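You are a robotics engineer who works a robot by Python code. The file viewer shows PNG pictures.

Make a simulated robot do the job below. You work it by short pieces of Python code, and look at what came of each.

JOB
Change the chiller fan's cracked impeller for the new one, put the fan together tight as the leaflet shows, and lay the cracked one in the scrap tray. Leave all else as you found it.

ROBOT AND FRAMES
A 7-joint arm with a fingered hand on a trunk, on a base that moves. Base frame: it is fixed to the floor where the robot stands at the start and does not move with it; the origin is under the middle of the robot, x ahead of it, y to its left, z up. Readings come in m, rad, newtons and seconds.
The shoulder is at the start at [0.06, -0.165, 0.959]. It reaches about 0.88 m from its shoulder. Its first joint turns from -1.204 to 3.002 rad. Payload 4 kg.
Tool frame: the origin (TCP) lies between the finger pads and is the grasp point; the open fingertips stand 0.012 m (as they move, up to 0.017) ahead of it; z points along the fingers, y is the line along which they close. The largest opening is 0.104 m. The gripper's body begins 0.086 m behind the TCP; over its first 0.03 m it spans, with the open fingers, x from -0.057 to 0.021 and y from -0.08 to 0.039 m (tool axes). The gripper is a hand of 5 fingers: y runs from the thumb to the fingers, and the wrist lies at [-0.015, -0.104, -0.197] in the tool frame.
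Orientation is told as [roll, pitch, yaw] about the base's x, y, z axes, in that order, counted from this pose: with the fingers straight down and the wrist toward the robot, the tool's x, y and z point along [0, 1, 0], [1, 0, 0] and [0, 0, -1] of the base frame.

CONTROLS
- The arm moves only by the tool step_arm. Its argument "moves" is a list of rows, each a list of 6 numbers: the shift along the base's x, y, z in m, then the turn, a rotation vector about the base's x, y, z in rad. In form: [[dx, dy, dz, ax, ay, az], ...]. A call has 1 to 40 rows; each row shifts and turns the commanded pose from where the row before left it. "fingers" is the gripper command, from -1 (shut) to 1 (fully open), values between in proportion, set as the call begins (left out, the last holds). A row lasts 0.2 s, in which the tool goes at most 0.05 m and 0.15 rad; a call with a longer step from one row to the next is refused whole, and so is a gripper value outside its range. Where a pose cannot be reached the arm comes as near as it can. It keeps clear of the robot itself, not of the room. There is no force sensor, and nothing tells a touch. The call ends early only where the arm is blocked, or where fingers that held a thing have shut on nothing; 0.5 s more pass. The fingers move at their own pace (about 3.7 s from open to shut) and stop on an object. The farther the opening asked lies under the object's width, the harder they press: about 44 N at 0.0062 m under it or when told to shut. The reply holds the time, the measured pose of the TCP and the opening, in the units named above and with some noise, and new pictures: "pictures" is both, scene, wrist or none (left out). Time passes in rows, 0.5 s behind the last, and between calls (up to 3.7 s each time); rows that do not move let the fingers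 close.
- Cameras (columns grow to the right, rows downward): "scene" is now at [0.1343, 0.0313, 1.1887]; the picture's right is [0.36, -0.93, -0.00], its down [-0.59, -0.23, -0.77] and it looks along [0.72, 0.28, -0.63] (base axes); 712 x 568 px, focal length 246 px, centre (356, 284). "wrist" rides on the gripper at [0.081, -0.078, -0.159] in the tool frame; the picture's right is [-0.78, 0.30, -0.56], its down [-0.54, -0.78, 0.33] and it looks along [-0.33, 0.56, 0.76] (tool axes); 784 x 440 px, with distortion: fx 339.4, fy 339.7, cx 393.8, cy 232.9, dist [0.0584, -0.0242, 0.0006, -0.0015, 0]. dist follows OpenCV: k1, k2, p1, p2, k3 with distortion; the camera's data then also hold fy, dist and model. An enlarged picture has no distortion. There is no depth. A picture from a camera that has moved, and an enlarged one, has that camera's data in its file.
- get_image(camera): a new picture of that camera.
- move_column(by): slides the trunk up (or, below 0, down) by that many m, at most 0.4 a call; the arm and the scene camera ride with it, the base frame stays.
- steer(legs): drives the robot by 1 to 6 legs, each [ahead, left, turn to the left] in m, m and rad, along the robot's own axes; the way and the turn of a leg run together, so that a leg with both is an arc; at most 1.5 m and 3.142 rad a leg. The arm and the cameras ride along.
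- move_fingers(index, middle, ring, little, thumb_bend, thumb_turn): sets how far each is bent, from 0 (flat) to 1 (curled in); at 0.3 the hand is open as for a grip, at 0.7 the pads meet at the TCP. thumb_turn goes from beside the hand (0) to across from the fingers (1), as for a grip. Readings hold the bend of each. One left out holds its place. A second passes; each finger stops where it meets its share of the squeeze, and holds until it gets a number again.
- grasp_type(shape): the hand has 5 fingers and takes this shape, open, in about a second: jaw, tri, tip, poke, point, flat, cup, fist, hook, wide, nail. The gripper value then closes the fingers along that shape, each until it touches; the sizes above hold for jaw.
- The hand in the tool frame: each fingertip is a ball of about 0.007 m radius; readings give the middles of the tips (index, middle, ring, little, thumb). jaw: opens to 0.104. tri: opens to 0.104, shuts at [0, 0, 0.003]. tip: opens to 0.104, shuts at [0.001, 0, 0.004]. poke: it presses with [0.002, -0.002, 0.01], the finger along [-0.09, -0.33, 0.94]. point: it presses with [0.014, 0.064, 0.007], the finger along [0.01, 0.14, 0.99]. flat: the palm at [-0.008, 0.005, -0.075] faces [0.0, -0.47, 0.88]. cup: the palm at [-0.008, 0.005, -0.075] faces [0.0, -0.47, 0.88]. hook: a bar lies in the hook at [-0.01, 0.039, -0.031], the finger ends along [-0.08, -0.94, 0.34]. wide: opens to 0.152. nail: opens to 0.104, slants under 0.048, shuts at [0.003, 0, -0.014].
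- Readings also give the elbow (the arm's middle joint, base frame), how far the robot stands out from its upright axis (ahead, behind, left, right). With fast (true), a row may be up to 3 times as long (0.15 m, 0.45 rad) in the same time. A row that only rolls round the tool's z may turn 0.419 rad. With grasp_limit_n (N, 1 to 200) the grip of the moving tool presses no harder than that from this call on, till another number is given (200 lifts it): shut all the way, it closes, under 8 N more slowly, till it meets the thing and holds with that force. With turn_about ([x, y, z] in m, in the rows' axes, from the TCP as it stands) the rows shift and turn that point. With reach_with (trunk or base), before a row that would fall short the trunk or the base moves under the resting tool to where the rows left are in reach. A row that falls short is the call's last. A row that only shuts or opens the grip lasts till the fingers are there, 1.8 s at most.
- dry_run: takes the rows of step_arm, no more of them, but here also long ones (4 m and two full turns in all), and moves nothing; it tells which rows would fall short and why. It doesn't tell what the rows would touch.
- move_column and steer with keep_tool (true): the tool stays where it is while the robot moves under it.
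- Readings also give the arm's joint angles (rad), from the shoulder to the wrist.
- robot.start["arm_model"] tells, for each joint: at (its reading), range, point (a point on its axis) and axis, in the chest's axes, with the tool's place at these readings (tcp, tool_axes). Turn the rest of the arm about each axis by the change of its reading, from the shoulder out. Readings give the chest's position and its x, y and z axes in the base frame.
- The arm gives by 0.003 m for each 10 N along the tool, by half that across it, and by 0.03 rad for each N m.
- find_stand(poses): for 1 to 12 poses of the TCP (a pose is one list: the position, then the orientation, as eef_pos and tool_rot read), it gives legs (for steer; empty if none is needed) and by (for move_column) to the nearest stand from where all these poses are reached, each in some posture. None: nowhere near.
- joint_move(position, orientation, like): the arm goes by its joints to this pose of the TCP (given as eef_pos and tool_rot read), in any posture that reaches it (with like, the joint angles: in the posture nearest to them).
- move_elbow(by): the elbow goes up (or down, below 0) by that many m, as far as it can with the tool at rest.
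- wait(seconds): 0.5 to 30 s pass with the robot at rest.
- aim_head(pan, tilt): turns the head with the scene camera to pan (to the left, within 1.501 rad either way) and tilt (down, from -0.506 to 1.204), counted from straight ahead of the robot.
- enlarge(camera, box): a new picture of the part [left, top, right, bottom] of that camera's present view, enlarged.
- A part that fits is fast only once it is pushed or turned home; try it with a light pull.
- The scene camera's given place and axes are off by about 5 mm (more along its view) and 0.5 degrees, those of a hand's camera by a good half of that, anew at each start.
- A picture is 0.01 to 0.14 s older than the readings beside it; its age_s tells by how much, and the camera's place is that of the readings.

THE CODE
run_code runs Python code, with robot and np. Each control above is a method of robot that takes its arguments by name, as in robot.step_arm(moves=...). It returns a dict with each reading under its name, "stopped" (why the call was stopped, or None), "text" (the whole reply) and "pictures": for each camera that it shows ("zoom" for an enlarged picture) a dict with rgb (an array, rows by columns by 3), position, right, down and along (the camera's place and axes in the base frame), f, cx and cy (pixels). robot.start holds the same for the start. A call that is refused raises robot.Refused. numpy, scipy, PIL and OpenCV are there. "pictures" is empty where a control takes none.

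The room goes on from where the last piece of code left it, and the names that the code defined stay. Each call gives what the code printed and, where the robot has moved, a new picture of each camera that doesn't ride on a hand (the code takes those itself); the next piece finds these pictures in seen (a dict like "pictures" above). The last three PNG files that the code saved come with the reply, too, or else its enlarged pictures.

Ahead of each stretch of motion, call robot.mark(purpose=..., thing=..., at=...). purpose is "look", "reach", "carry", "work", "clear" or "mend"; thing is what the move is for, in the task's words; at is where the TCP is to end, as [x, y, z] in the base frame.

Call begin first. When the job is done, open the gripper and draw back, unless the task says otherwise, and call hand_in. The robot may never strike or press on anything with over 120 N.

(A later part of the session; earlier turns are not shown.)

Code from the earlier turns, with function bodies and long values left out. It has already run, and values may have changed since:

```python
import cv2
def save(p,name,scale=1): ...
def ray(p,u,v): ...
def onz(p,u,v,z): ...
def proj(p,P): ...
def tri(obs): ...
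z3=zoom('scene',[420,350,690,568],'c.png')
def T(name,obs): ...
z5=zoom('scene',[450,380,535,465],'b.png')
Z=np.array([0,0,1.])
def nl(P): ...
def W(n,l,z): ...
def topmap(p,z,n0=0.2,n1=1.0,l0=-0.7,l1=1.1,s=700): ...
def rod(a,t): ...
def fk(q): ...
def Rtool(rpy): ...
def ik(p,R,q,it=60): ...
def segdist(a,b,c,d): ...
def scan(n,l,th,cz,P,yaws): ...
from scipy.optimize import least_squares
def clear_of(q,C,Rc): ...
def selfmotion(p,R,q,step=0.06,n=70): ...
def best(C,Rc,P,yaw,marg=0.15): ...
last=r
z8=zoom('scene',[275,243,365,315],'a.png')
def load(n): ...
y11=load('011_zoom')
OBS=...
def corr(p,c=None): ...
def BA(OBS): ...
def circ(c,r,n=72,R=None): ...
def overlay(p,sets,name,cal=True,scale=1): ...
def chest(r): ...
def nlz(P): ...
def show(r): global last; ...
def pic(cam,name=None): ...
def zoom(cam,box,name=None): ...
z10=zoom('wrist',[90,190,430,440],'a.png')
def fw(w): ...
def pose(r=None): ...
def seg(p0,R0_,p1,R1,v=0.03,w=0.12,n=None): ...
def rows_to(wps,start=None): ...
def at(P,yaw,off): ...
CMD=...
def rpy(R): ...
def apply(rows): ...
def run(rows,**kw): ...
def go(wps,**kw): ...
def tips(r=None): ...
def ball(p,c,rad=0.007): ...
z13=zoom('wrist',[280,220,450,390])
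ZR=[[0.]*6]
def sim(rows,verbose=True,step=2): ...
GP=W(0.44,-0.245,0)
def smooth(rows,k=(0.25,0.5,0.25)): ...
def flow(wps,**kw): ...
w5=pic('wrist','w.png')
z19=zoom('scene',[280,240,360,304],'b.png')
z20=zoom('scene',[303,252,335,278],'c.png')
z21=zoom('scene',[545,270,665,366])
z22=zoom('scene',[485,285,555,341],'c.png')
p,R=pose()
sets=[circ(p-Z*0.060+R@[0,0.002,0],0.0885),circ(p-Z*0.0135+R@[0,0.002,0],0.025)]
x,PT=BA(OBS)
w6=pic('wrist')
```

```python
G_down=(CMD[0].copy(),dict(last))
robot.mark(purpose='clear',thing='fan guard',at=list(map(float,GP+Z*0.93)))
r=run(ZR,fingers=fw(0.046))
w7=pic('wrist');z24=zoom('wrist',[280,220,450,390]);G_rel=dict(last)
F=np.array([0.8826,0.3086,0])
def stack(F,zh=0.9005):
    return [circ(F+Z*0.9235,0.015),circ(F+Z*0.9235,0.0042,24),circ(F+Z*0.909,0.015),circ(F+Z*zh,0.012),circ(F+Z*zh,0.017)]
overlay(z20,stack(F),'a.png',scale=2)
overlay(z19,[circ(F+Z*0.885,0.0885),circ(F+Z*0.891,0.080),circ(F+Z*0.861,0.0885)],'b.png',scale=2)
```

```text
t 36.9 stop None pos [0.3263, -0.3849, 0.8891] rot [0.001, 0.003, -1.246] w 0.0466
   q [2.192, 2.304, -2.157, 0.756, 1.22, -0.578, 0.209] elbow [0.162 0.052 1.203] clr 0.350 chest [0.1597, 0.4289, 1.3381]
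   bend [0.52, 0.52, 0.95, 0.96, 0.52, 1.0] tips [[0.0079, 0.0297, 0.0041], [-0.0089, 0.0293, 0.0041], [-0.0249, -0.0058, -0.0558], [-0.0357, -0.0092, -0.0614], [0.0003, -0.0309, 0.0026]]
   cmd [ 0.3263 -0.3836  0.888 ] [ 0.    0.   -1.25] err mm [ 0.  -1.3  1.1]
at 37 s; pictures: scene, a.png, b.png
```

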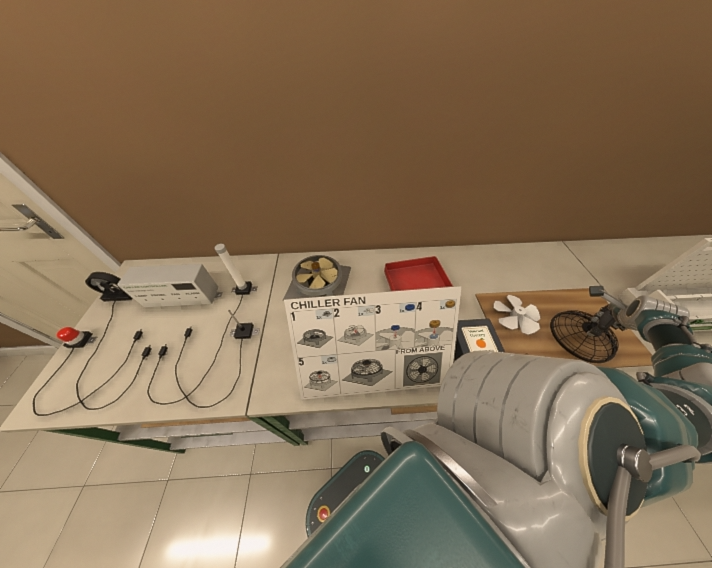

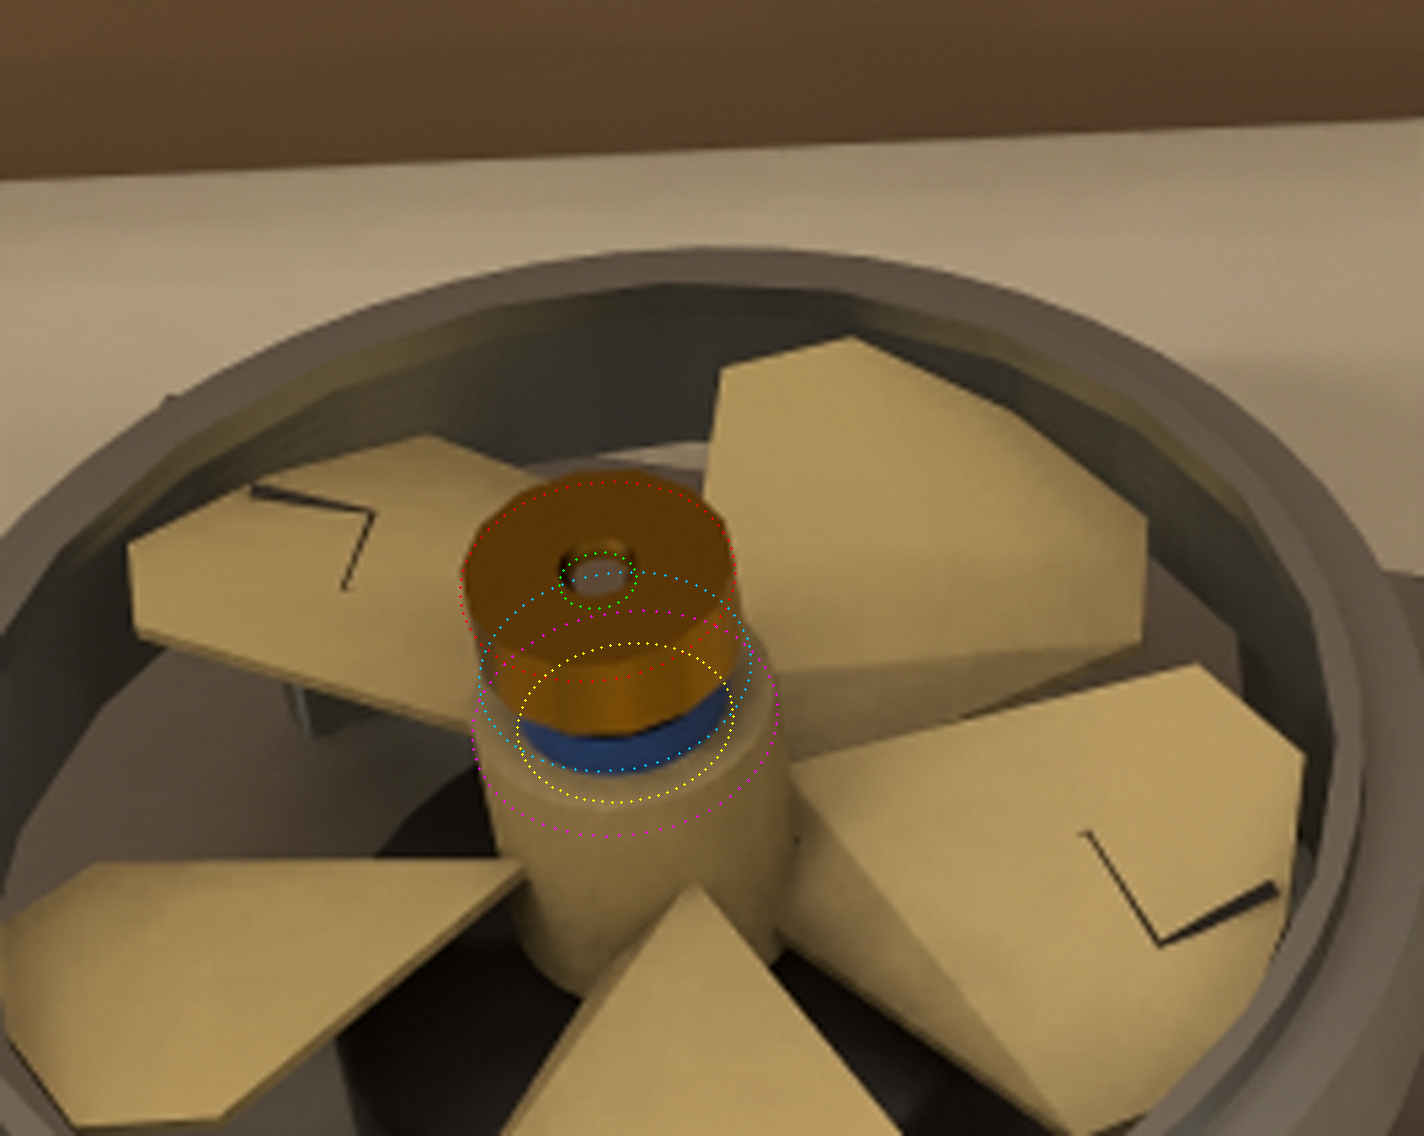

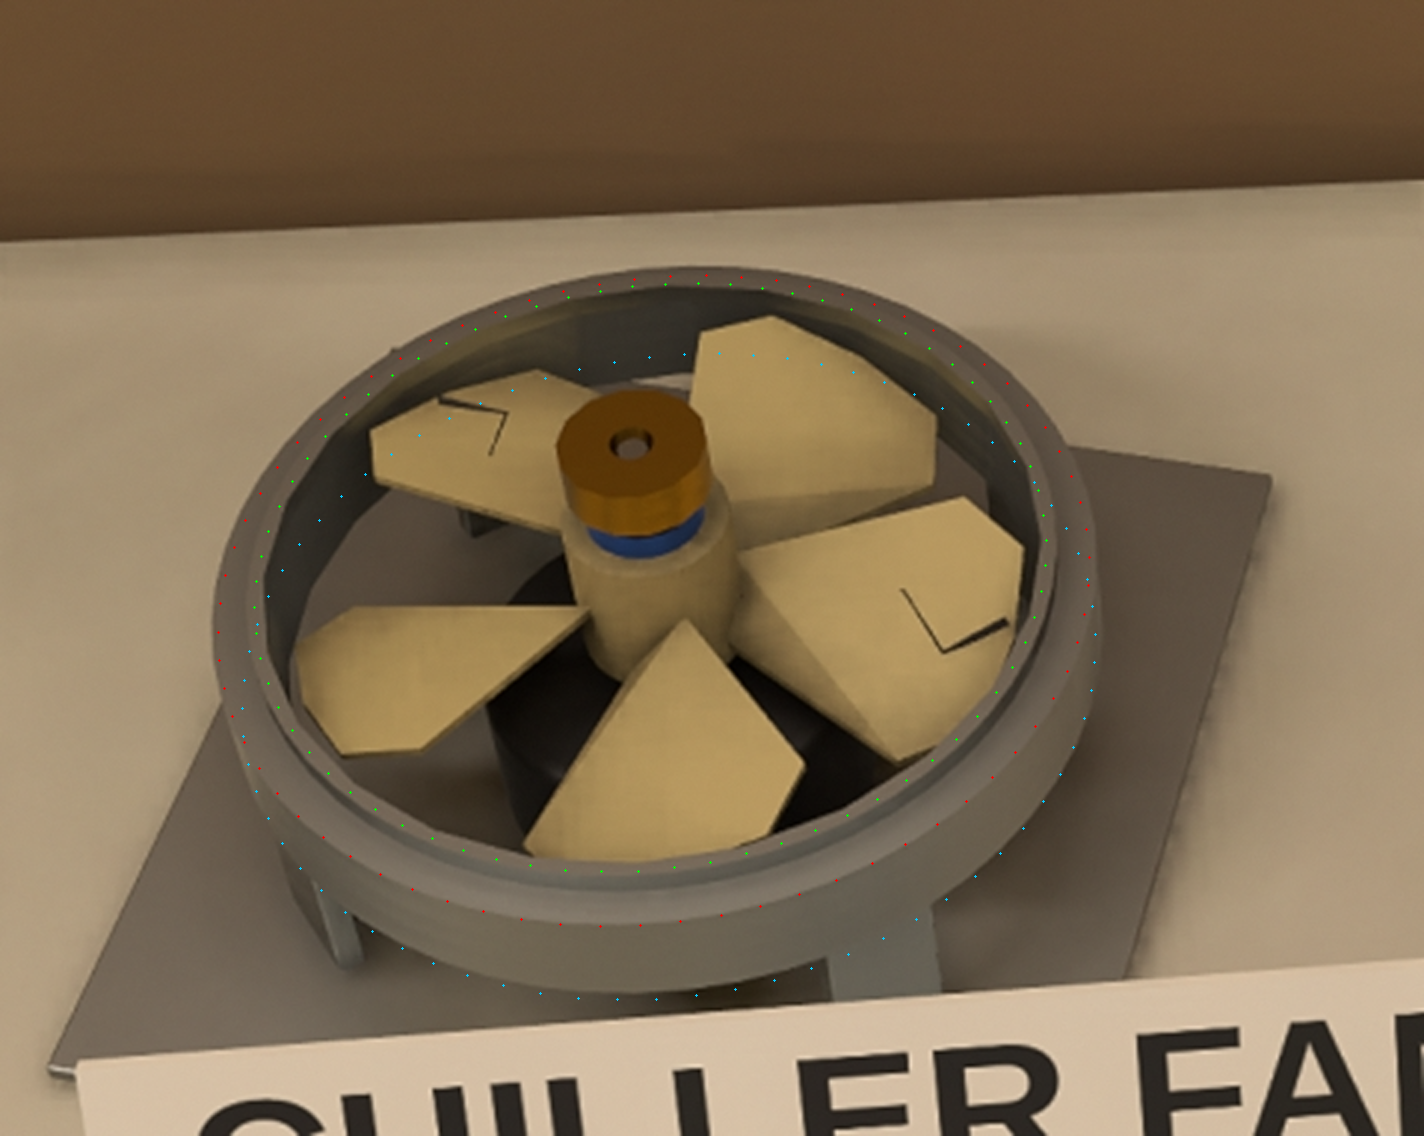

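```python
Y0=-1.0
wps=[(GP+Z*0.935,-1.25,0.025),(W(0.47,-0.21,0.99),-1.2,0.04),(W(0.61,-0.02,1.04),-0.95,0.048),(W(0.69,0.25,1.06),-0.8,0.048),(W(0.715,0.52,1.04),-0.95,0.048),(F+Z*0.99,Y0,0.035),(F+Z*0.955,Y0,0.02)]
rows=smooth(rows_to(wps,tuple(CMD)));print(len(rows))
turn=[[0,0,-0.03,0,0,0]]+[[0,0,0,0,0,0.15]]*15
sim(rows+turn,step=3)
print(robot.dry_run(moves=rows+[[0,0,-0.03,0,0,0],[0,0,0,0,0,1.0],[0,0,0,0,0,1.0],[0,0,0,0,0,0.2]])['text'])
```

```text
29
0 True [ 0.44  -0.245  0.894] [ 2.17  2.31 -2.15  0.78  1.2  -0.58  0.25] clr 0.352 cam 0.346 [0.157 0.044 1.205]
3 True [ 0.455 -0.228  0.962] [ 1.95  2.33 -2.01  1.04  1.16 -0.7   0.43] clr 0.366 cam 0.326 [0.131 0.03  1.246]
6 True [ 0.517 -0.147  1.007] [ 1.86  2.29 -1.94  1.32  1.04 -0.82  0.65] clr 0.315 cam 0.256 [0.137 0.024 1.269]
9 True [ 0.587 -0.052  1.032] [ 1.86  2.17 -1.94  1.48  0.97 -0.92  0.8 ] clr 0.250 cam 0.201 [0.178 0.024 1.279]
12 True [0.637 0.07  1.047] [ 1.89  2.   -2.    1.65  0.87 -1.05  1.04] clr 0.182 cam 0.177 [0.232 0.033 1.289]
15 True [0.677 0.205 1.057] [ 1.91  1.73 -2.11  1.74  0.85 -1.15  1.31] clr 0.174 cam 0.209 [0.314 0.064 1.313]
18 True [0.698 0.34  1.053] [ 1.86  1.36 -2.17  1.7   0.9  -1.24  1.66] clr 0.194 cam 0.232 [0.405 0.141 1.35 ]
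21 True [0.711 0.475 1.043] [ 1.75  0.96 -2.14  1.51  1.04 -1.32  1.91] clr 0.205 cam 0.250 [0.468 0.261 1.364]
24 True [0.717 0.572 1.007] [ 1.61  0.65 -2.09  1.22  1.13 -1.33  1.99] clr 0.189 cam 0.257 [0.483 0.366 1.338]
27 True [0.719 0.598 0.959] [ 1.5   0.53 -2.08  1.05  1.14 -1.27  2.01] clr 0.158 cam 0.258 [0.479 0.406 1.306]
30 True [0.719 0.598 0.925] [ 1.45  0.54 -2.11  1.05  1.07 -1.14  1.95] clr 0.136 cam 0.241 [0.477 0.401 1.291]
33 True [0.719 0.598 0.925] [ 1.49  0.67 -2.17  1.21  0.94 -0.86  1.69] clr 0.136 cam 0.192 [0.482 0.359 1.304]
36 True [0.719 0.598 0.925] [ 1.52  0.75 -2.22  1.23  0.99 -0.52  1.27] clr 0.144 cam 0.156 [0.482 0.331 1.312]
39 True [0.719 0.598 0.925] [ 1.49  0.78 -2.2   1.11  1.81 -0.3   0.06] clr 0.156 cam 0.145 [0.48  0.319 1.306]
42 True [0.719 0.598 0.925] [ 1.24  0.77 -1.7   0.85  2.19 -0.68 -0.97] clr 0.137 cam 0.157 [0.47  0.319 1.251]
44 True [0.719 0.598 0.925] [ 1.2   0.64 -1.57  0.54  2.29 -0.99 -1.41] clr 0.128 cam 0.176 [0.468 0.362 1.235]
every row is in reach
fingertips at the last pose, as now bent (base frame): [[0.887, 0.34, 0.921], [0.903, 0.333, 0.921], [0.904, 0.294, 0.981], [0.914, 0.287, 0.987], [0.872, 0.28, 0.922]]
at 37 s; pictures: scene
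```

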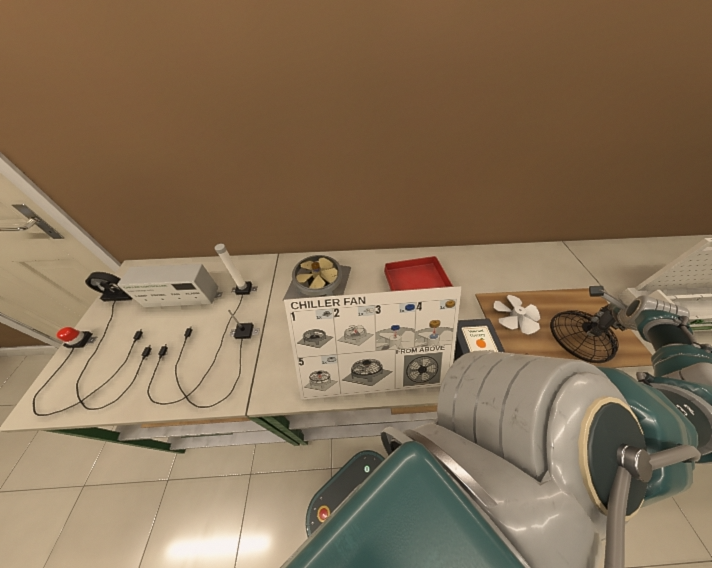

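```python
Y0=-1.3
wps=[(GP+Z*0.935,-1.25,0.025),(W(0.47,-0.21,0.99),-1.2,0.04),(W(0.61,-0.02,1.04),-1.15,0.048),(W(0.69,0.25,1.06),-1.15,0.048),(W(0.715,0.52,1.04),-1.25,0.048),(F+Z*0.99,Y0,0.035),(F+Z*0.955,Y0,0.02)]
rows=smooth(rows_to(wps,tuple(CMD)));print(sim(rows,step=5))
robot.mark(purpose='reach',thing='brass nut',at=list(map(float,F+Z*0.924)))
r=run(rows)
w8=pic('wrist','w.png');z25=zoom('wrist',[290,230,450,390],'a.png');z26=zoom('scene',[280,230,360,294],'b.png')
```

```text
0 True [ 0.44  -0.245  0.894] [ 2.17  2.31 -2.15  0.78  1.2  -0.58  0.25] clr 0.352 cam 0.346 [0.157 0.044 1.205]
5 True [ 0.493 -0.178  0.998] [ 1.86  2.31 -1.95  1.25  1.05 -0.8   0.63] clr 0.337 cam 0.283 [0.13  0.025 1.266]
10 True [ 0.608 -0.017  1.039] [ 1.88  2.08 -1.98  1.54  0.84 -1.08  1.1 ] clr 0.219 cam 0.204 [0.207 0.028 1.282]
15 True [0.677 0.205 1.057] [ 1.93  1.63 -2.16  1.7   0.85 -1.35  1.65] clr 0.179 cam 0.240 [0.342 0.082 1.324]
20 True [0.707 0.43  1.047] [ 1.77  0.99 -2.16  1.49  1.12 -1.45  2.08] clr 0.211 cam 0.276 [0.465 0.251 1.366]
25 True [0.718 0.592 0.99 ] [ 1.53  0.47 -2.07  0.93  1.27 -1.45  2.13] clr 0.182 cam 0.291 [0.476 0.426 1.315]
28 True [0.719 0.598 0.955] [ 1.45  0.41 -2.07  0.82  1.27 -1.4   2.12] clr 0.156 cam 0.290 [0.469 0.444 1.29 ]
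0.15618597011979496
t 44.2 stop None pos [0.8825, 0.309, 0.9553] rot [0.0, -0.002, -1.296] w 0.0466
   q [1.442, 0.452, -2.009, 0.876, 1.204, -1.424, 2.143] elbow [0.47  0.438 1.291] clr 0.157 chest [0.1652, 0.4321, 1.3378]
   bend [0.52, 0.52, 0.95, 0.96, 0.52, 1.0] tips [[0.0079, 0.0297, 0.0041], [-0.0089, 0.0293, 0.0041], [-0.0242, -0.0078, -0.055], [-0.0357, -0.0092, -0.0614], [0.0003, -0.0309, 0.0026]]
   cmd [0.8826 0.3086 0.955 ] [ 0.   0.  -1.3] err mm [-0.1  0.4  0.3]
at 44 s; pictures: scene, w.png, a.png, b.png
```

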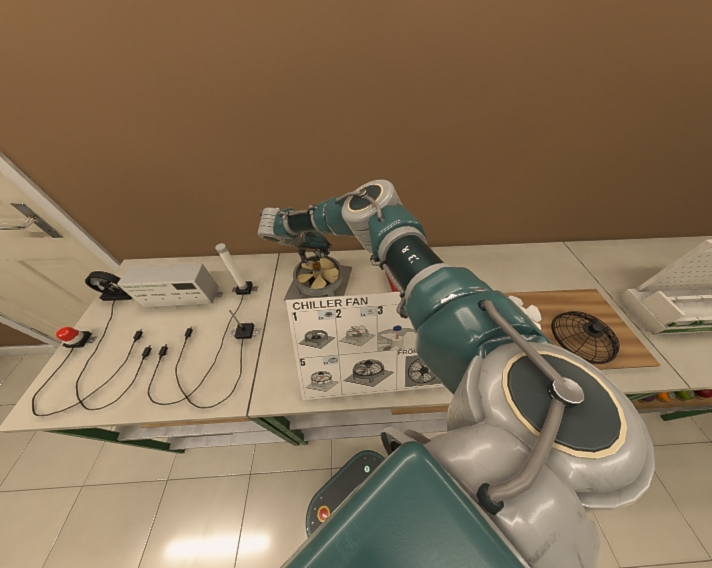

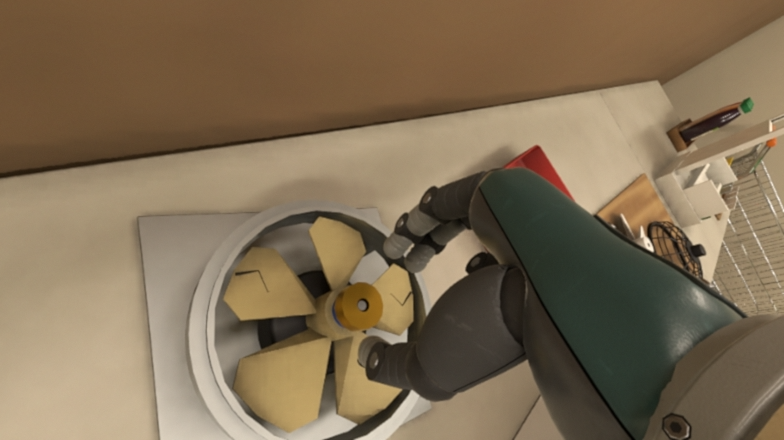

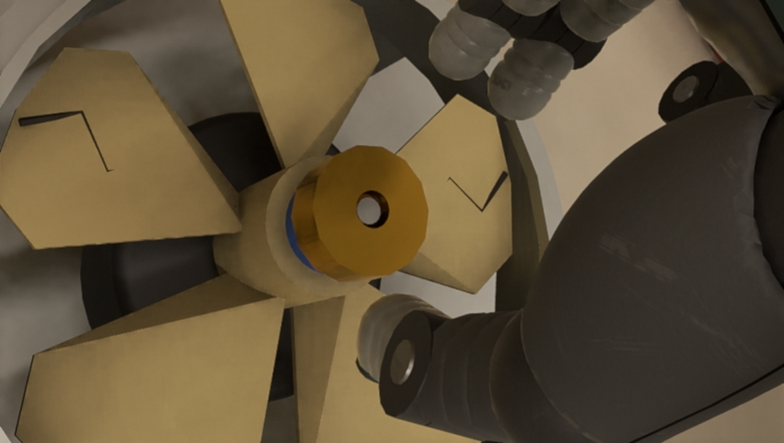

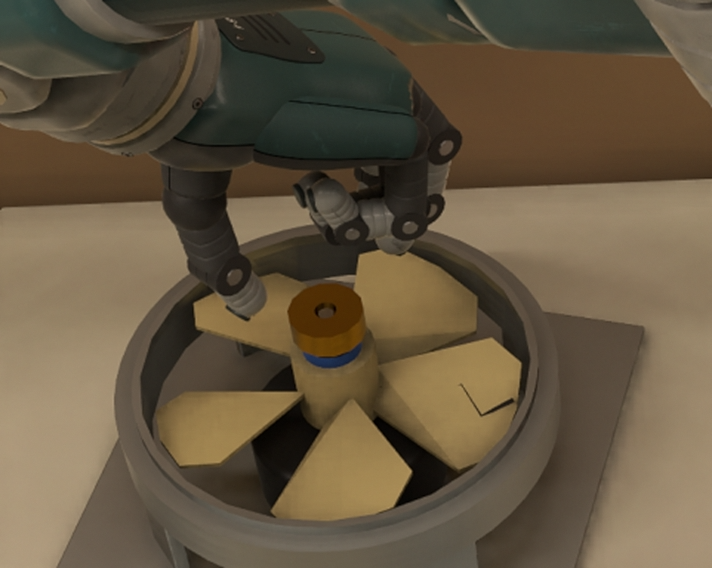

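```python
z27=zoom('wrist',[320,270,400,344]);save(z27,'a.png',2)
N0=dict(last)
OBS['nut0']=[(z25,372.5,208.5),(z26,325.5,311),(z20,299,283),(z19,315.5,221.5)]
OBS['crackA']=[(z25,82,112),(z20,186,256.5),(z19,253,206.5),(z13,332,61.5),(z10,493,124)]
OBS['crackB']=[(z25,482,210),(z20,580,472),(z19,472,325),(z26,481,415),(z8,467,264)]
OBS['plateBL']+=[(w8,138.5,217)]
OBS['plateBR']+=[(w8,377,208),(z26,644,325),(z19,635,237)]
OBS['trayBR']+=[(w8,539,146)]
x,PT=BA(OBS);CAL={'s':x[:6],'w':x[6:12]}
```

```text
rms 0.7627698740182697
[-0.0086 -0.003  -0.0005 -0.0046  0.0018 -0.0023 -0.001  -0.0032  0.0072
  0.0008  0.0002 -0.0019]
[0.0012 0.0009 0.0008 0.0008 0.0021 0.0016 0.0009 0.0009 0.0014 0.0015
 0.001  0.0018]
knob [0.8831 0.3084 0.9515] [0.0008 0.0007 0.0025] [0.7191 0.5983]
plateBR [0.9084 0.1626 0.8274] [0.001  0.0008 0.0026] [0.7939 0.4706]
plateFL [0.8593 0.4534 0.8263] [0.001  0.0007 0.003 ] [0.646  0.7258]
tableBL [1.1043 0.4117 0.8248] [0.004  0.001  0.0044] [0.8901 0.7725]
leafTL [0.6492 0.4355 1.0891] [0.0012 0.0007 0.0025] [0.4554 0.6354]
leafTR [0.5152 0.0384 1.0889] [0.0013 0.0007 0.0024] [0.4691 0.2164]
leafBR [0.376  0.0875 0.8242] [0.0015 0.0008 0.0035] [0.3215 0.2137]
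leafBL [0.5076 0.4836 0.8271] [0.0012 0.0014 0.0029] [0.306  0.6308]
hub [ 0.4697 -0.2552  0.8655] [0.0011 0.0011 0.0026] [ 0.5293 -0.0745]
boardFL [ 0.3254 -0.0954  0.8324] [0.0017 0.001  0.0042] [0.3382 0.0247]
boardBL [ 0.5944 -0.1957  0.8328] [0.0031 0.0015 0.0036] [0.6253 0.025 ]
peg [ 0.3502 -0.1727  0.8445] [0.002  0.0015 0.0045] [ 0.3885 -0.039 ]
trayBL [0.8342 0.0517 0.8674] [0.0022 0.001  0.003 ] [0.7632 0.3408]
trayBR [ 0.7887 -0.1477  0.8671] [0.0019 0.0012 0.0027] [0.7905 0.1381]
disc [0.8823 0.3086 0.9328] [0.0008 0.0007 0.0025] [0.7182 0.5982]
plateBL [1.0304 0.3319 0.8251] [0.0018 0.001  0.0047] [0.8488 0.6719]
boardBR [ 0.4403 -0.6188  0.8299] [0.0012 0.0029 0.0032] [ 0.6293 -0.4253]
bl1 [ 0.4763 -0.3195  0.8528] [0.0009 0.0008 0.0025] [ 0.558  -0.1324]
bl2 [ 0.4257 -0.3161  0.8379] [0.0007 0.0009 0.0027] [ 0.5095 -0.1469]
bl3 [ 0.4107 -0.2815  0.8524] [0.0006 0.0007 0.0024] [ 0.4833 -0.1198]
nut0 [0.8835 0.3079 0.9246] [0.0005 0.0006 0.0025] [0.7196 0.598 ]
crackA [0.9441 0.3221 0.8818] [0.0005 0.0005 0.0027] [0.7714 0.6325]
crackB [0.8433 0.2611 0.8822] [0.0006 0.0006 0.0025] [0.6983 0.54  ]
at 44 s; pictures: a.png
```

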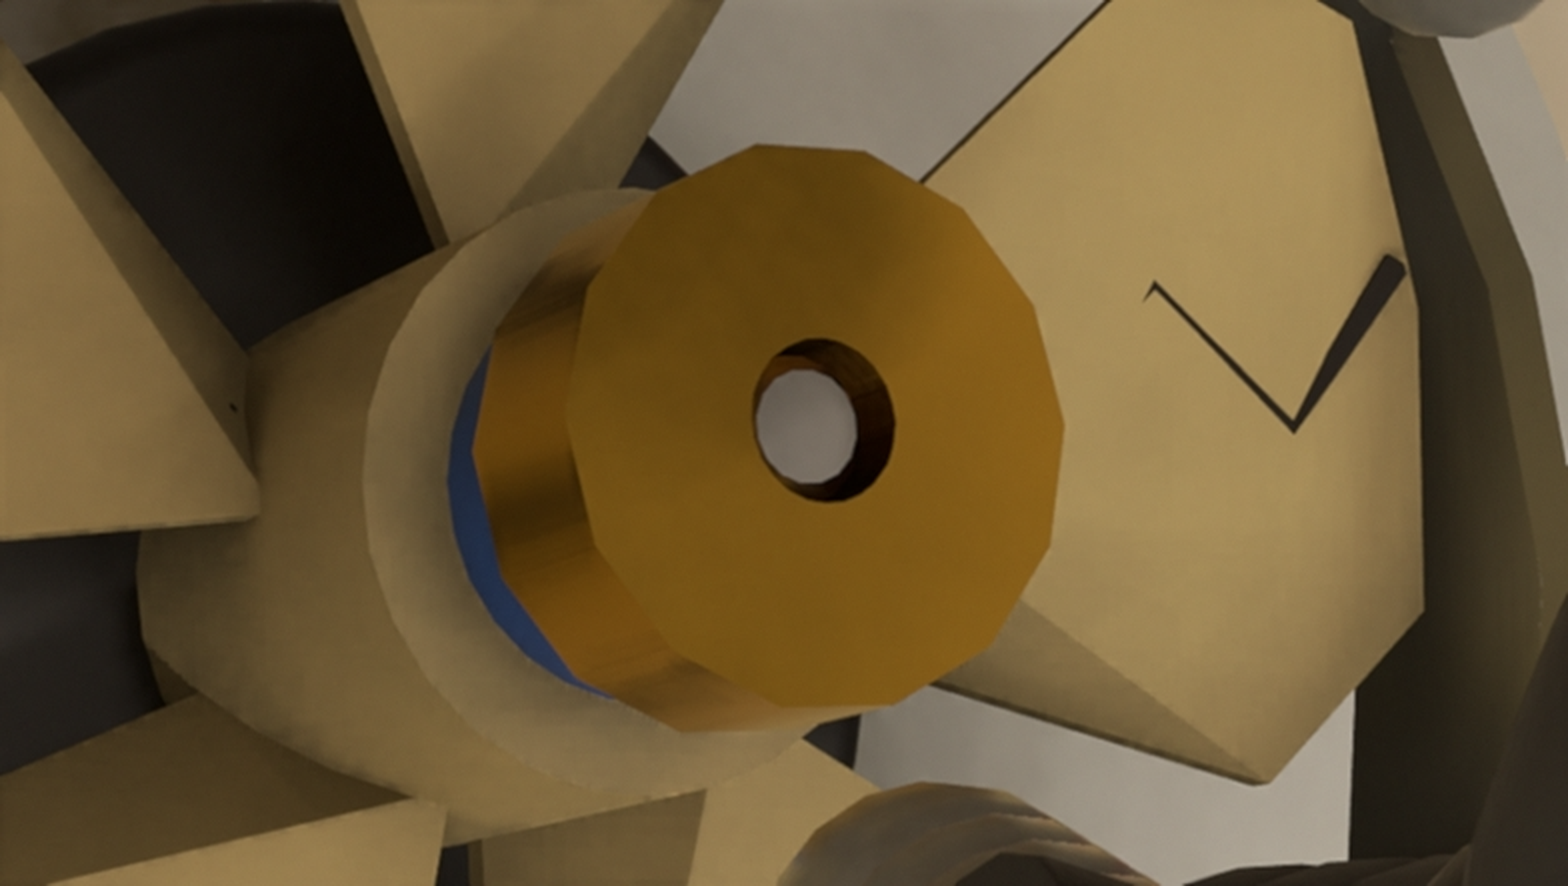

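```python
def fitpoly(p,uv,n=14,r=None,z=None,c0=None):
    q=corr(p);uv=np.array(uv,float)
    c0=F+Z*0.9246 if c0 is None else c0
    P=np.array([onz(q,u,v,c0[2]) for u,v in uv]);cc=P.mean(0) if len(uv)==n else c0
    a=np.arctan2(P[:,1]-cc[1],P[:,0]-cc[0]);k=np.round((a-a[0])/(2*np.pi/n))
    def res(x):
        rr=r or x[4];zz=z or x[2];aa=x[3]+k*2*np.pi/n
        return (proj(q,np.stack([x[0]+rr*np.cos(aa),x[1]+rr*np.sin(aa),zz+0*aa],1))-uv).ravel()
    s=least_squares(res,[cc[0],cc[1],c0[2],a[0],0.015],x_scale=[1e-3,1e-3,1e-3,0.1,1e-3])
    s.x[3]%=2*np.pi/n
    return s.x,np.sqrt(np.mean(s.fun**2))
V0=np.array([(757,144),(865,151),(963,209),(1035,308),(1064,425),(1049,548),(991,646),(895,705),(782,707),(677,649),(598,545),(567,420),(589,293),(657,192)])/2
print(fitpoly(z27,V0,r=0.015));print(fitpoly(z27,V0,z=0.9246))
F=np.array([0.8833,0.3080,0])
OFF=[0,0.0008,0]
r=go([(at(F+Z*0.935,Y0,OFF),Y0,0.01),(at(F+Z*0.922,Y0,OFF),Y0,0.007)])
z28=zoom('wrist',[320,240,460,350],'c.png')
r=run(ZR,fingers=-1,grasp_limit_n=30)
z29=zoom('wrist',[320,240,460,350],'a.png');z30=zoom('scene',[280,230,360,294],'b.png')
```

```text
(array([0.8833, 0.3079, 0.9246, 0.2814, 0.015 ]), np.float64(0.7172780704910371))
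(array([0.8833, 0.3079, 0.9246, 0.2814, 0.015 ]), np.float64(0.717278068323826))
t 45.5 stop None pos [0.8851, 0.3086, 0.92] rot [0.0, -0.002, -1.295] w 0.0466
   q [1.367, 0.407, -1.997, 0.775, 1.19, -1.374, 2.128] elbow [0.464 0.448 1.268] clr 0.132 chest [0.1652, 0.4323, 1.3378]
   bend [0.52, 0.52, 0.95, 0.96, 0.52, 1.0] tips [[0.0079, 0.0297, 0.0041], [-0.0089, 0.0293, 0.0041], [-0.0242, -0.0078, -0.055], [-0.0357, -0.0092, -0.0614], [0.0003, -0.0309, 0.0026]]
   cmd [0.8831 0.3088 0.922 ] [ 0.   0.  -1.3] err mm [ 2.  -0.2 -2. ]
t 47.5 stop None pos [0.8811, 0.3071, 0.9202] rot [-0.003, -0.003, -1.295] w 0.0175
   q [1.367, 0.407, -1.998, 0.773, 1.19, -1.375, 2.126] elbow [0.463 0.451 1.265] clr 0.132 chest [0.1637, 0.4331, 1.3383]
   bend [0.62, 0.63, 0.99, 1.0, 0.62, 1.0] tips [[0.0086, 0.0168, 0.0037], [-0.0057, 0.0155, 0.0041], [-0.0243, -0.0071, -0.0604], [-0.0366, -0.0072, -0.0664], [-0.001, -0.0175, 0.003]]
   cmd [0.8831 0.3088 0.922 ] [ 0.   0.  -1.3] err mm [-2.  -1.7 -1.8]
at 47 s; pictures: scene, c.png, a.png, b.png
```

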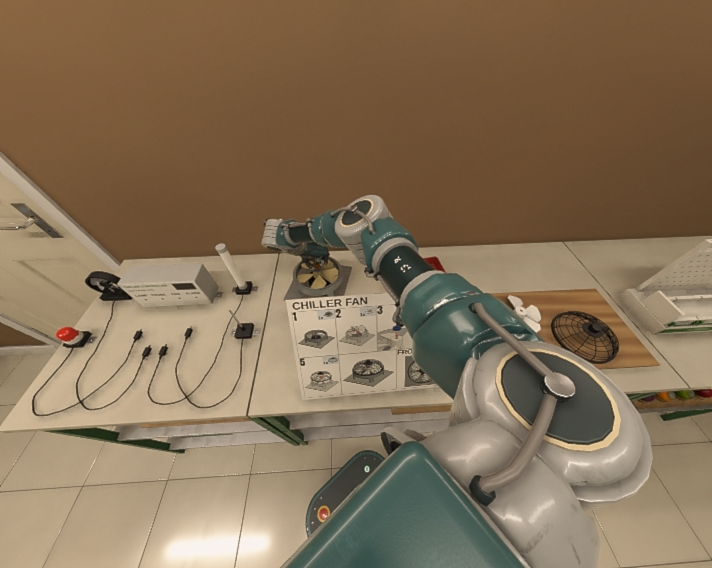

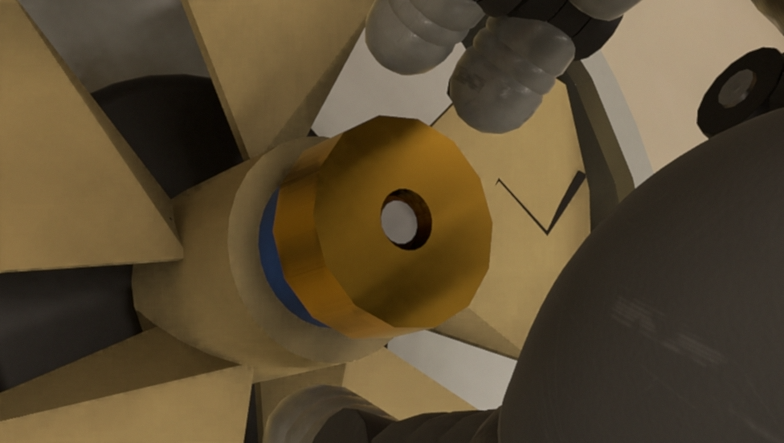

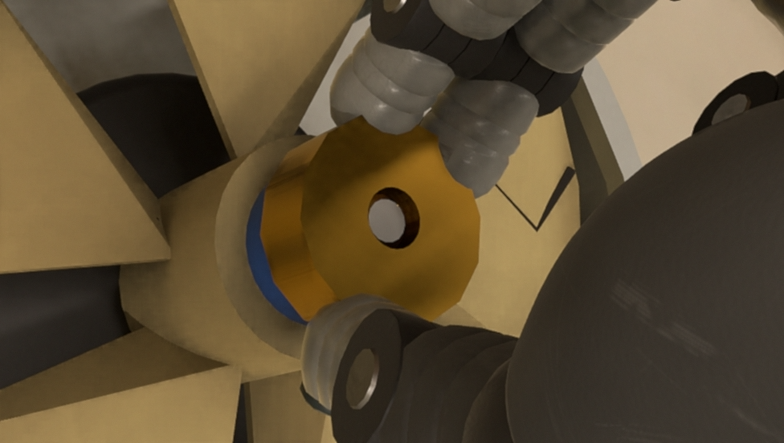

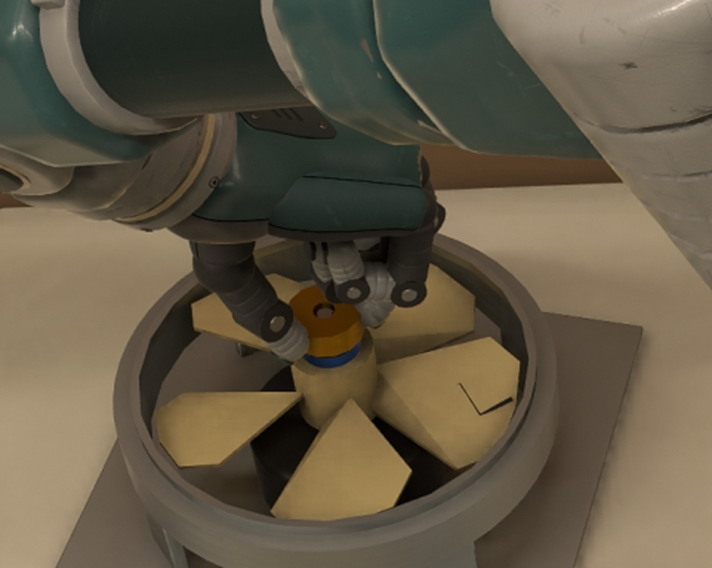

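```python
def turn_rows(y1,z1=None,step=0.12,off=None,Fc=None):
    off=OFF if off is None else off;Fc=F if Fc is None else Fc
    y0=rpy(CMD[1])[2];z0=CMD[0][2];z1=z0 if z1 is None else z1
    n=max(1,int(np.ceil(abs(y1-y0)/step-1e-6)))
    return rows_to([(at(Fc+Z*(z0+(z1-z0)*k/n),y0+(y1-y0)*k/n,off),y0+(y1-y0)*k/n,0.05,0.15,1) for k in range(1,n+1)],tuple(CMD))
robot.mark(purpose='work',thing='brass nut',at=list(map(float,F+Z*0.922)))
r=run(turn_rows(Y0+0.3,step=0.06))
z31=zoom('wrist',[320,240,460,350],'a.png');z32=zoom('scene',[280,230,360,294],'b.png')
```

```text
t 49.0 stop None pos [0.8845, 0.3068, 0.9203] rot [-0.005, -0.001, -0.997] w 0.0178
   q [1.417, 0.517, -2.056, 0.995, 1.091, -1.232, 2.023] elbow [0.475 0.416 1.281] clr 0.136 chest [0.165, 0.4337, 1.3391]
   bend [0.62, 0.64, 1.0, 1.0, 0.61, 1.0] tips [[0.0074, 0.0178, 0.0038], [-0.01, 0.0153, 0.0045], [-0.0253, -0.0045, -0.0655], [-0.0368, -0.006, -0.0711], [0.002, -0.0184, 0.0028]]
   cmd [0.8829 0.3087 0.922 ] [ 0.  0. -1.] err mm [ 1.6 -1.9 -1.7]
at 49 s; pictures: scene, a.png, b.png
```

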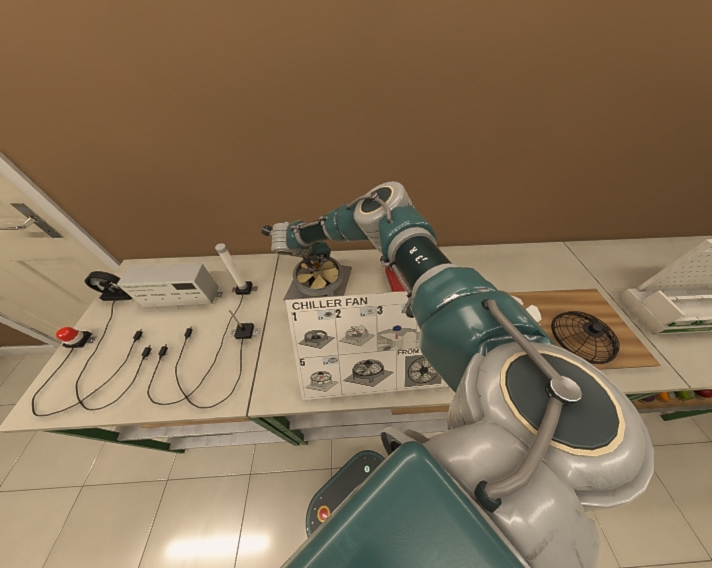

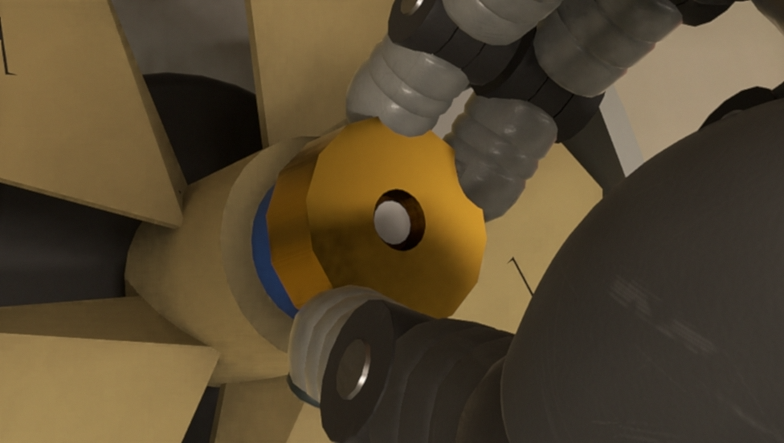

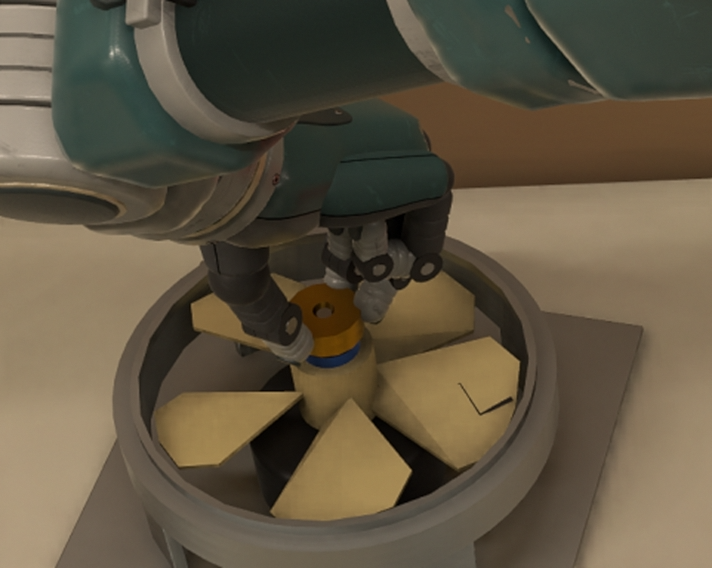

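```python
from scipy.ndimage import map_coordinates,gaussian_filter
from scipy.optimize import minimize
def rect(p,c,half=0.022,s=20000):
    g=(np.arange(int(2*half*s))+0.0)/s-half
    xx,yy=np.meshgrid(g,-g);P=np.stack([c[0]+xx,c[1]+yy,c[2]+0*xx],-1)
    uv=proj(corr(p),P.reshape(-1,3)).reshape(*xx.shape,2).astype(np.float32)
    return cv2.remap(p['rgb'],uv[...,0],uv[...,1],cv2.INTER_CUBIC)
def nutfit(p,uv=None,z=0.9246,draw=None):
    c=F+Z*z if uv is None else onz(corr(p),*uv,z)
    im=rect(p,c);s=20000;h=440
    f=np.log(gaussian_filter(im.astype(float),(2,2,0))+10)
    def samp(x,y):return np.stack([map_coordinates(f[...,k],[h-y*s,h+x*s],order=1) for k in range(3)],-1)
    t=np.linspace(0.05,0.95,10)
    def score(x):
        cx,cy,r,a=x;aa=a+np.arange(14)*2*np.pi/14;ab=aa+2*np.pi/14;am=np.repeat(aa+np.pi/14,len(t))
        X=cx+r*(np.outer(np.cos(aa),1-t)+np.outer(np.cos(ab),t)).ravel();Y=cy+r*(np.outer(np.sin(aa),1-t)+np.outer(np.sin(ab),t)).ravel()
        e=0.00012;d=np.linalg.norm(samp(X+e*np.cos(am),Y+e*np.sin(am))-samp(X-e*np.cos(am),Y-e*np.sin(am)),axis=1)
        return np.sqrt(d).mean()
    a_=np.linspace(0,2*np.pi,60,endpoint=False)
    def hs(x,e=0.00015):
        cx,cy,r=x
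        return np.clip((samp(cx+(r+e)*np.cos(a_),cy+(r+e)*np.sin(a_))-samp(cx+(r-e)*np.cos(a_),cy+(r-e)*np.sin(a_)))[:,0],-0.1,0.5).mean()
    g=np.arange(-0.004,0.0041,0.0003)
    b=max(((hs((a,b_,0.0043),0.0003),a,b_) for a in g for b_ in g))
    hx=minimize(lambda x:-hs(x*1e-3),[b[1]*1e3,b[2]*1e3,4.3],method='Nelder-Mead',options=dict(initial_simplex=np.array([b[1]*1e3,b[2]*1e3,4.3])+np.vstack([np.zeros(3),np.eye(3)*0.15]))).x*1e-3
    b=max((score((hx[0],hx[1],r,a)),r,a) for r in np.arange(0.0144,0.0160,0.0001) for a in np.arange(0,0.449,0.02))
    x0=np.array([hx[0]*1e3,hx[1]*1e3,b[1]*1e3,b[2]*10]);sc=np.array([1e-3,1e-3,1e-3,0.1])
    x=minimize(lambda x:-score(x*sc),x0,method='Nelder-Mead',options=dict(initial_simplex=x0+np.vstack([np.zeros(4),np.eye(4)*0.1]))).x*sc
    # shaft end: grey blob in the hole
    yy,xx=np.mgrid[:880,:880];X=(xx-h)/s;Y=(h-yy)/s;imf=gaussian_filter(im.astype(float),(1.5,1.5,0))
    m=(np.hypot(X-hx[0],Y-hx[1])<hx[2])&(imf[...,2]>0.6*imf[...,0])&(imf[...,2]>45)
    o=corr(p)['position'];d=o-c;u=d[:2]/np.linalg.norm(d[:2]);tn=np.linalg.norm(d[:2])/d[2]
    dep=None
    if m.sum()>30:
        al=(X[m]-hx[0])*u[0]+(Y[m]-hx[1])*u[1];dep=(np.percentile(al,0.3)*0.015/x[2]+0.003)/tn
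    if draw:
        for a in x[3]+np.arange(14)*2*np.pi/14:cv2.circle(im,(int(h+(x[0]+x[2]*np.cos(a))*s),int(h-(x[1]+x[2]*np.sin(a))*s)),3,(0,255,0),-1)
        cv2.circle(im,(int(h+hx[0]*s),int(h-hx[1]*s)),int(hx[2]*s),(0,255,255),1);save(im,draw)
    C_=c+[x[0],x[1],0];C2=o+(C_-o)*0.015/x[2]
    print('nut at',C_,'by size',C2,'hole r %.4f angle %.3f'%(hx[2],x[3]%(2*np.pi/14)),'shaft depth',None if dep is None else round(dep*1000,2))
    return C_,C2,x[3]%(2*np.pi/14),dep
for p in (z27,z28):nutfit(p)
nutfit(z29,draw='a.png');nutfit(z31,draw='b.png');
```

```text
nut at [0.8835 0.308  0.9246] by size [0.8836 0.3082 0.925 ] hole r 0.0043 angle 0.277 shaft depth 1.96
nut at [0.8832 0.3091 0.9246] by size [0.883  0.3087 0.9239] hole r 0.0043 angle 0.280 shaft depth 1.91
nut at [0.8843 0.3086 0.9246] by size [0.884  0.3081 0.9238] hole r 0.0043 angle 0.318 shaft depth 1.82
nut at [0.8837 0.3093 0.9246] by size [0.8835 0.3087 0.9237] hole r 0.0043 angle 0.438 shaft depth 1.92
at 49 s; pictures: a.png, b.png
```

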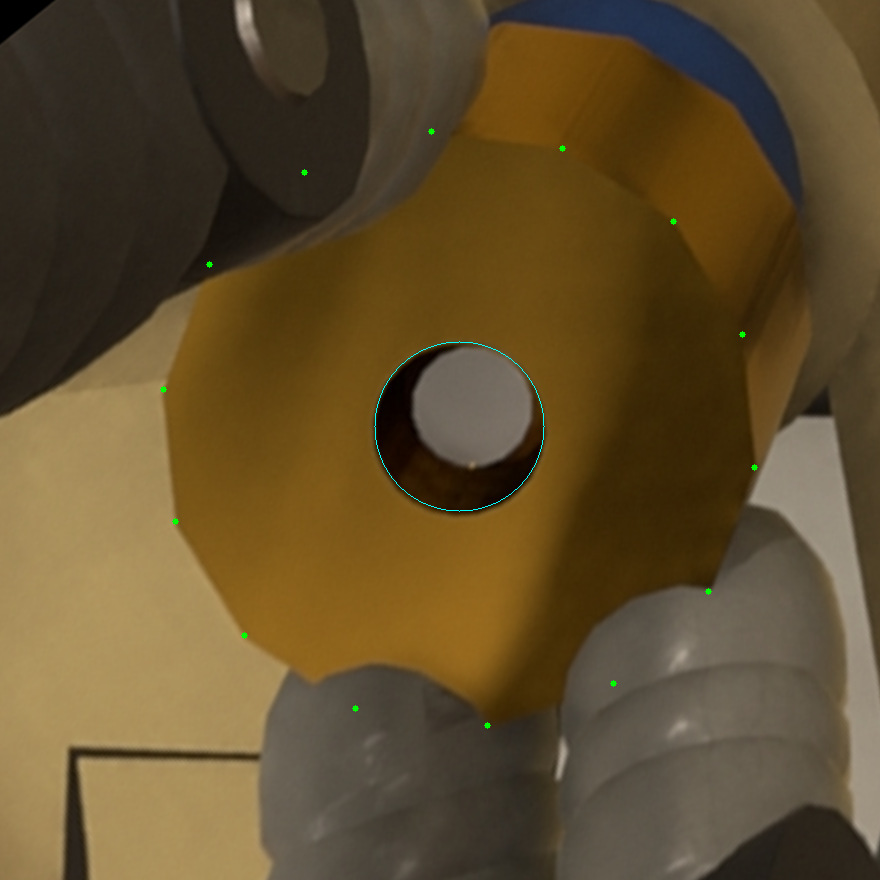

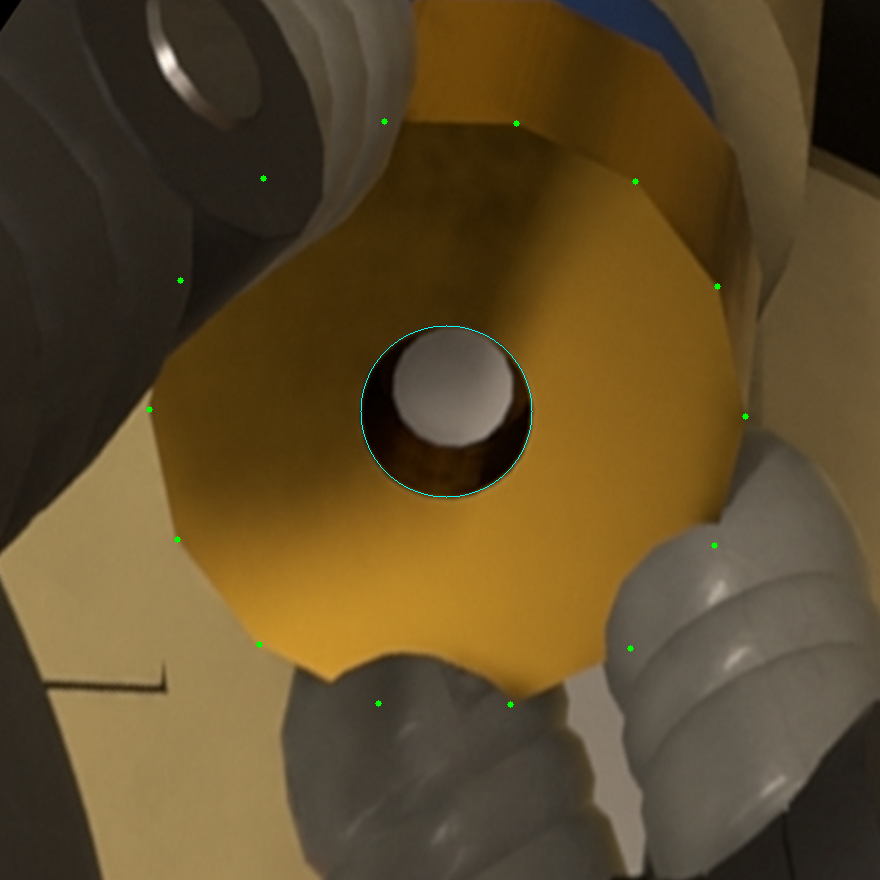

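```python
r=run(turn_rows(-0.65,0.9225,step=0.09))
z33=zoom('wrist',[320,240,460,350],'a.png');nutfit(z33)
z34=zoom('scene',[280,230,360,294],'b.png')
```

```text
t 50.3 stop None pos [0.8849, 0.3068, 0.9204] rot [-0.001, 0.003, -0.647] w 0.0177
   q [1.461, 0.625, -2.11, 1.166, 0.972, -1.031, 1.854] elbow [0.478 0.38  1.298] clr 0.135 chest [0.1655, 0.4337, 1.3387]
   bend [0.62, 0.65, 1.0, 1.0, 0.61, 1.0] tips [[0.0074, 0.0178, 0.0038], [-0.0103, 0.0138, 0.0041], [-0.0253, -0.0045, -0.0655], [-0.0368, -0.006, -0.0711], [0.0013, -0.0177, 0.0031]]
   cmd [0.8827 0.3085 0.9225] [ 0.    0.   -0.65] err mm [ 2.2 -1.7 -2.1]
nut at [0.8834 0.3084 0.9246] by size [0.8835 0.3074 0.9233] hole r 0.0043 angle 0.345 shaft depth 3.32
at 50 s; pictures: scene, a.png, b.png
```

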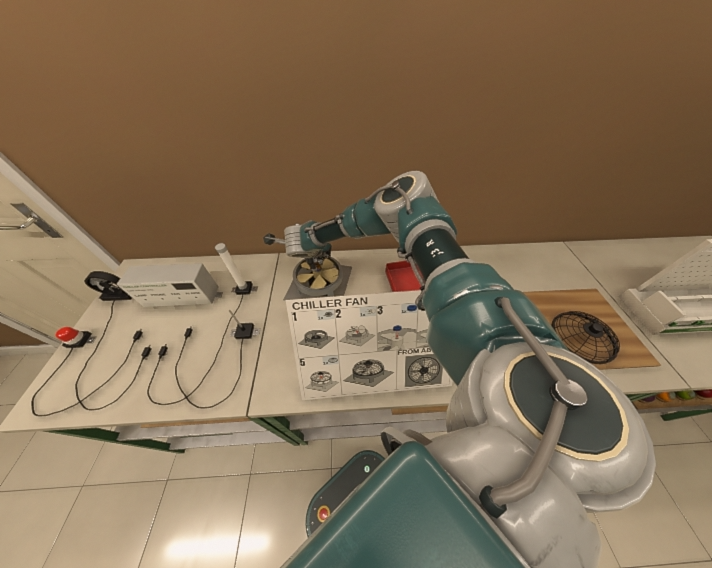

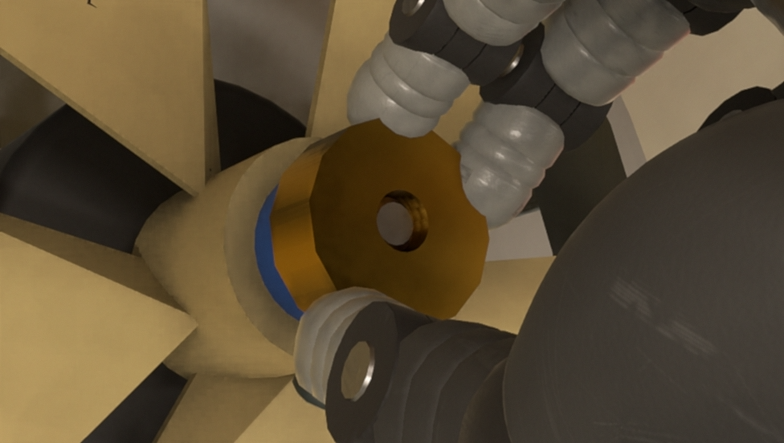

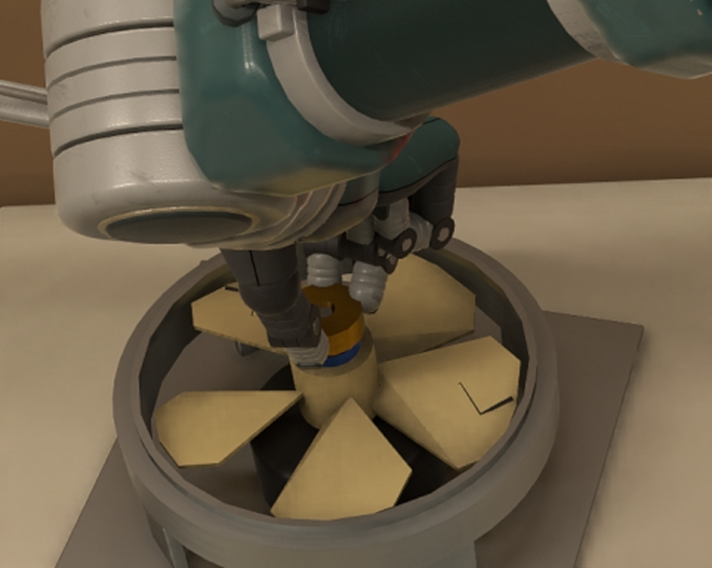

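```python
r=run(turn_rows(0.45,0.923,step=0.14))
z35=zoom('wrist',[320,240,460,350],'a.png');nutfit(z35,draw='c.png')
z36=zoom('scene',[280,230,360,294],'b.png')
```

```text
t 52.5 stop None pos [0.8839, 0.3075, 0.9227] rot [0.003, 0.001, 0.448] w 0.0178
   q [1.463, 0.819, -2.122, 1.155, 1.571, -0.328, 0.284] elbow [0.479 0.314 1.3  ] clr 0.153 chest [0.1654, 0.4333, 1.3387]
   bend [0.62, 0.64, 1.0, 1.0, 0.62, 1.0] tips [[0.0074, 0.0178, 0.0038], [-0.0108, 0.0151, 0.0041], [-0.0253, -0.0045, -0.0655], [-0.0368, -0.006, -0.0711], [-0.0034, -0.0173, 0.0021]]
   cmd [0.8826 0.3077 0.923 ] [0.   0.   0.45] err mm [ 1.3 -0.2 -0.3]
nut at [0.8844 0.3063 0.9246] by size [0.8853 0.306  0.9233] hole r 0.0043 angle 0.179 shaft depth None
at 52 s; pictures: scene, a.png, c.png, b.png
```

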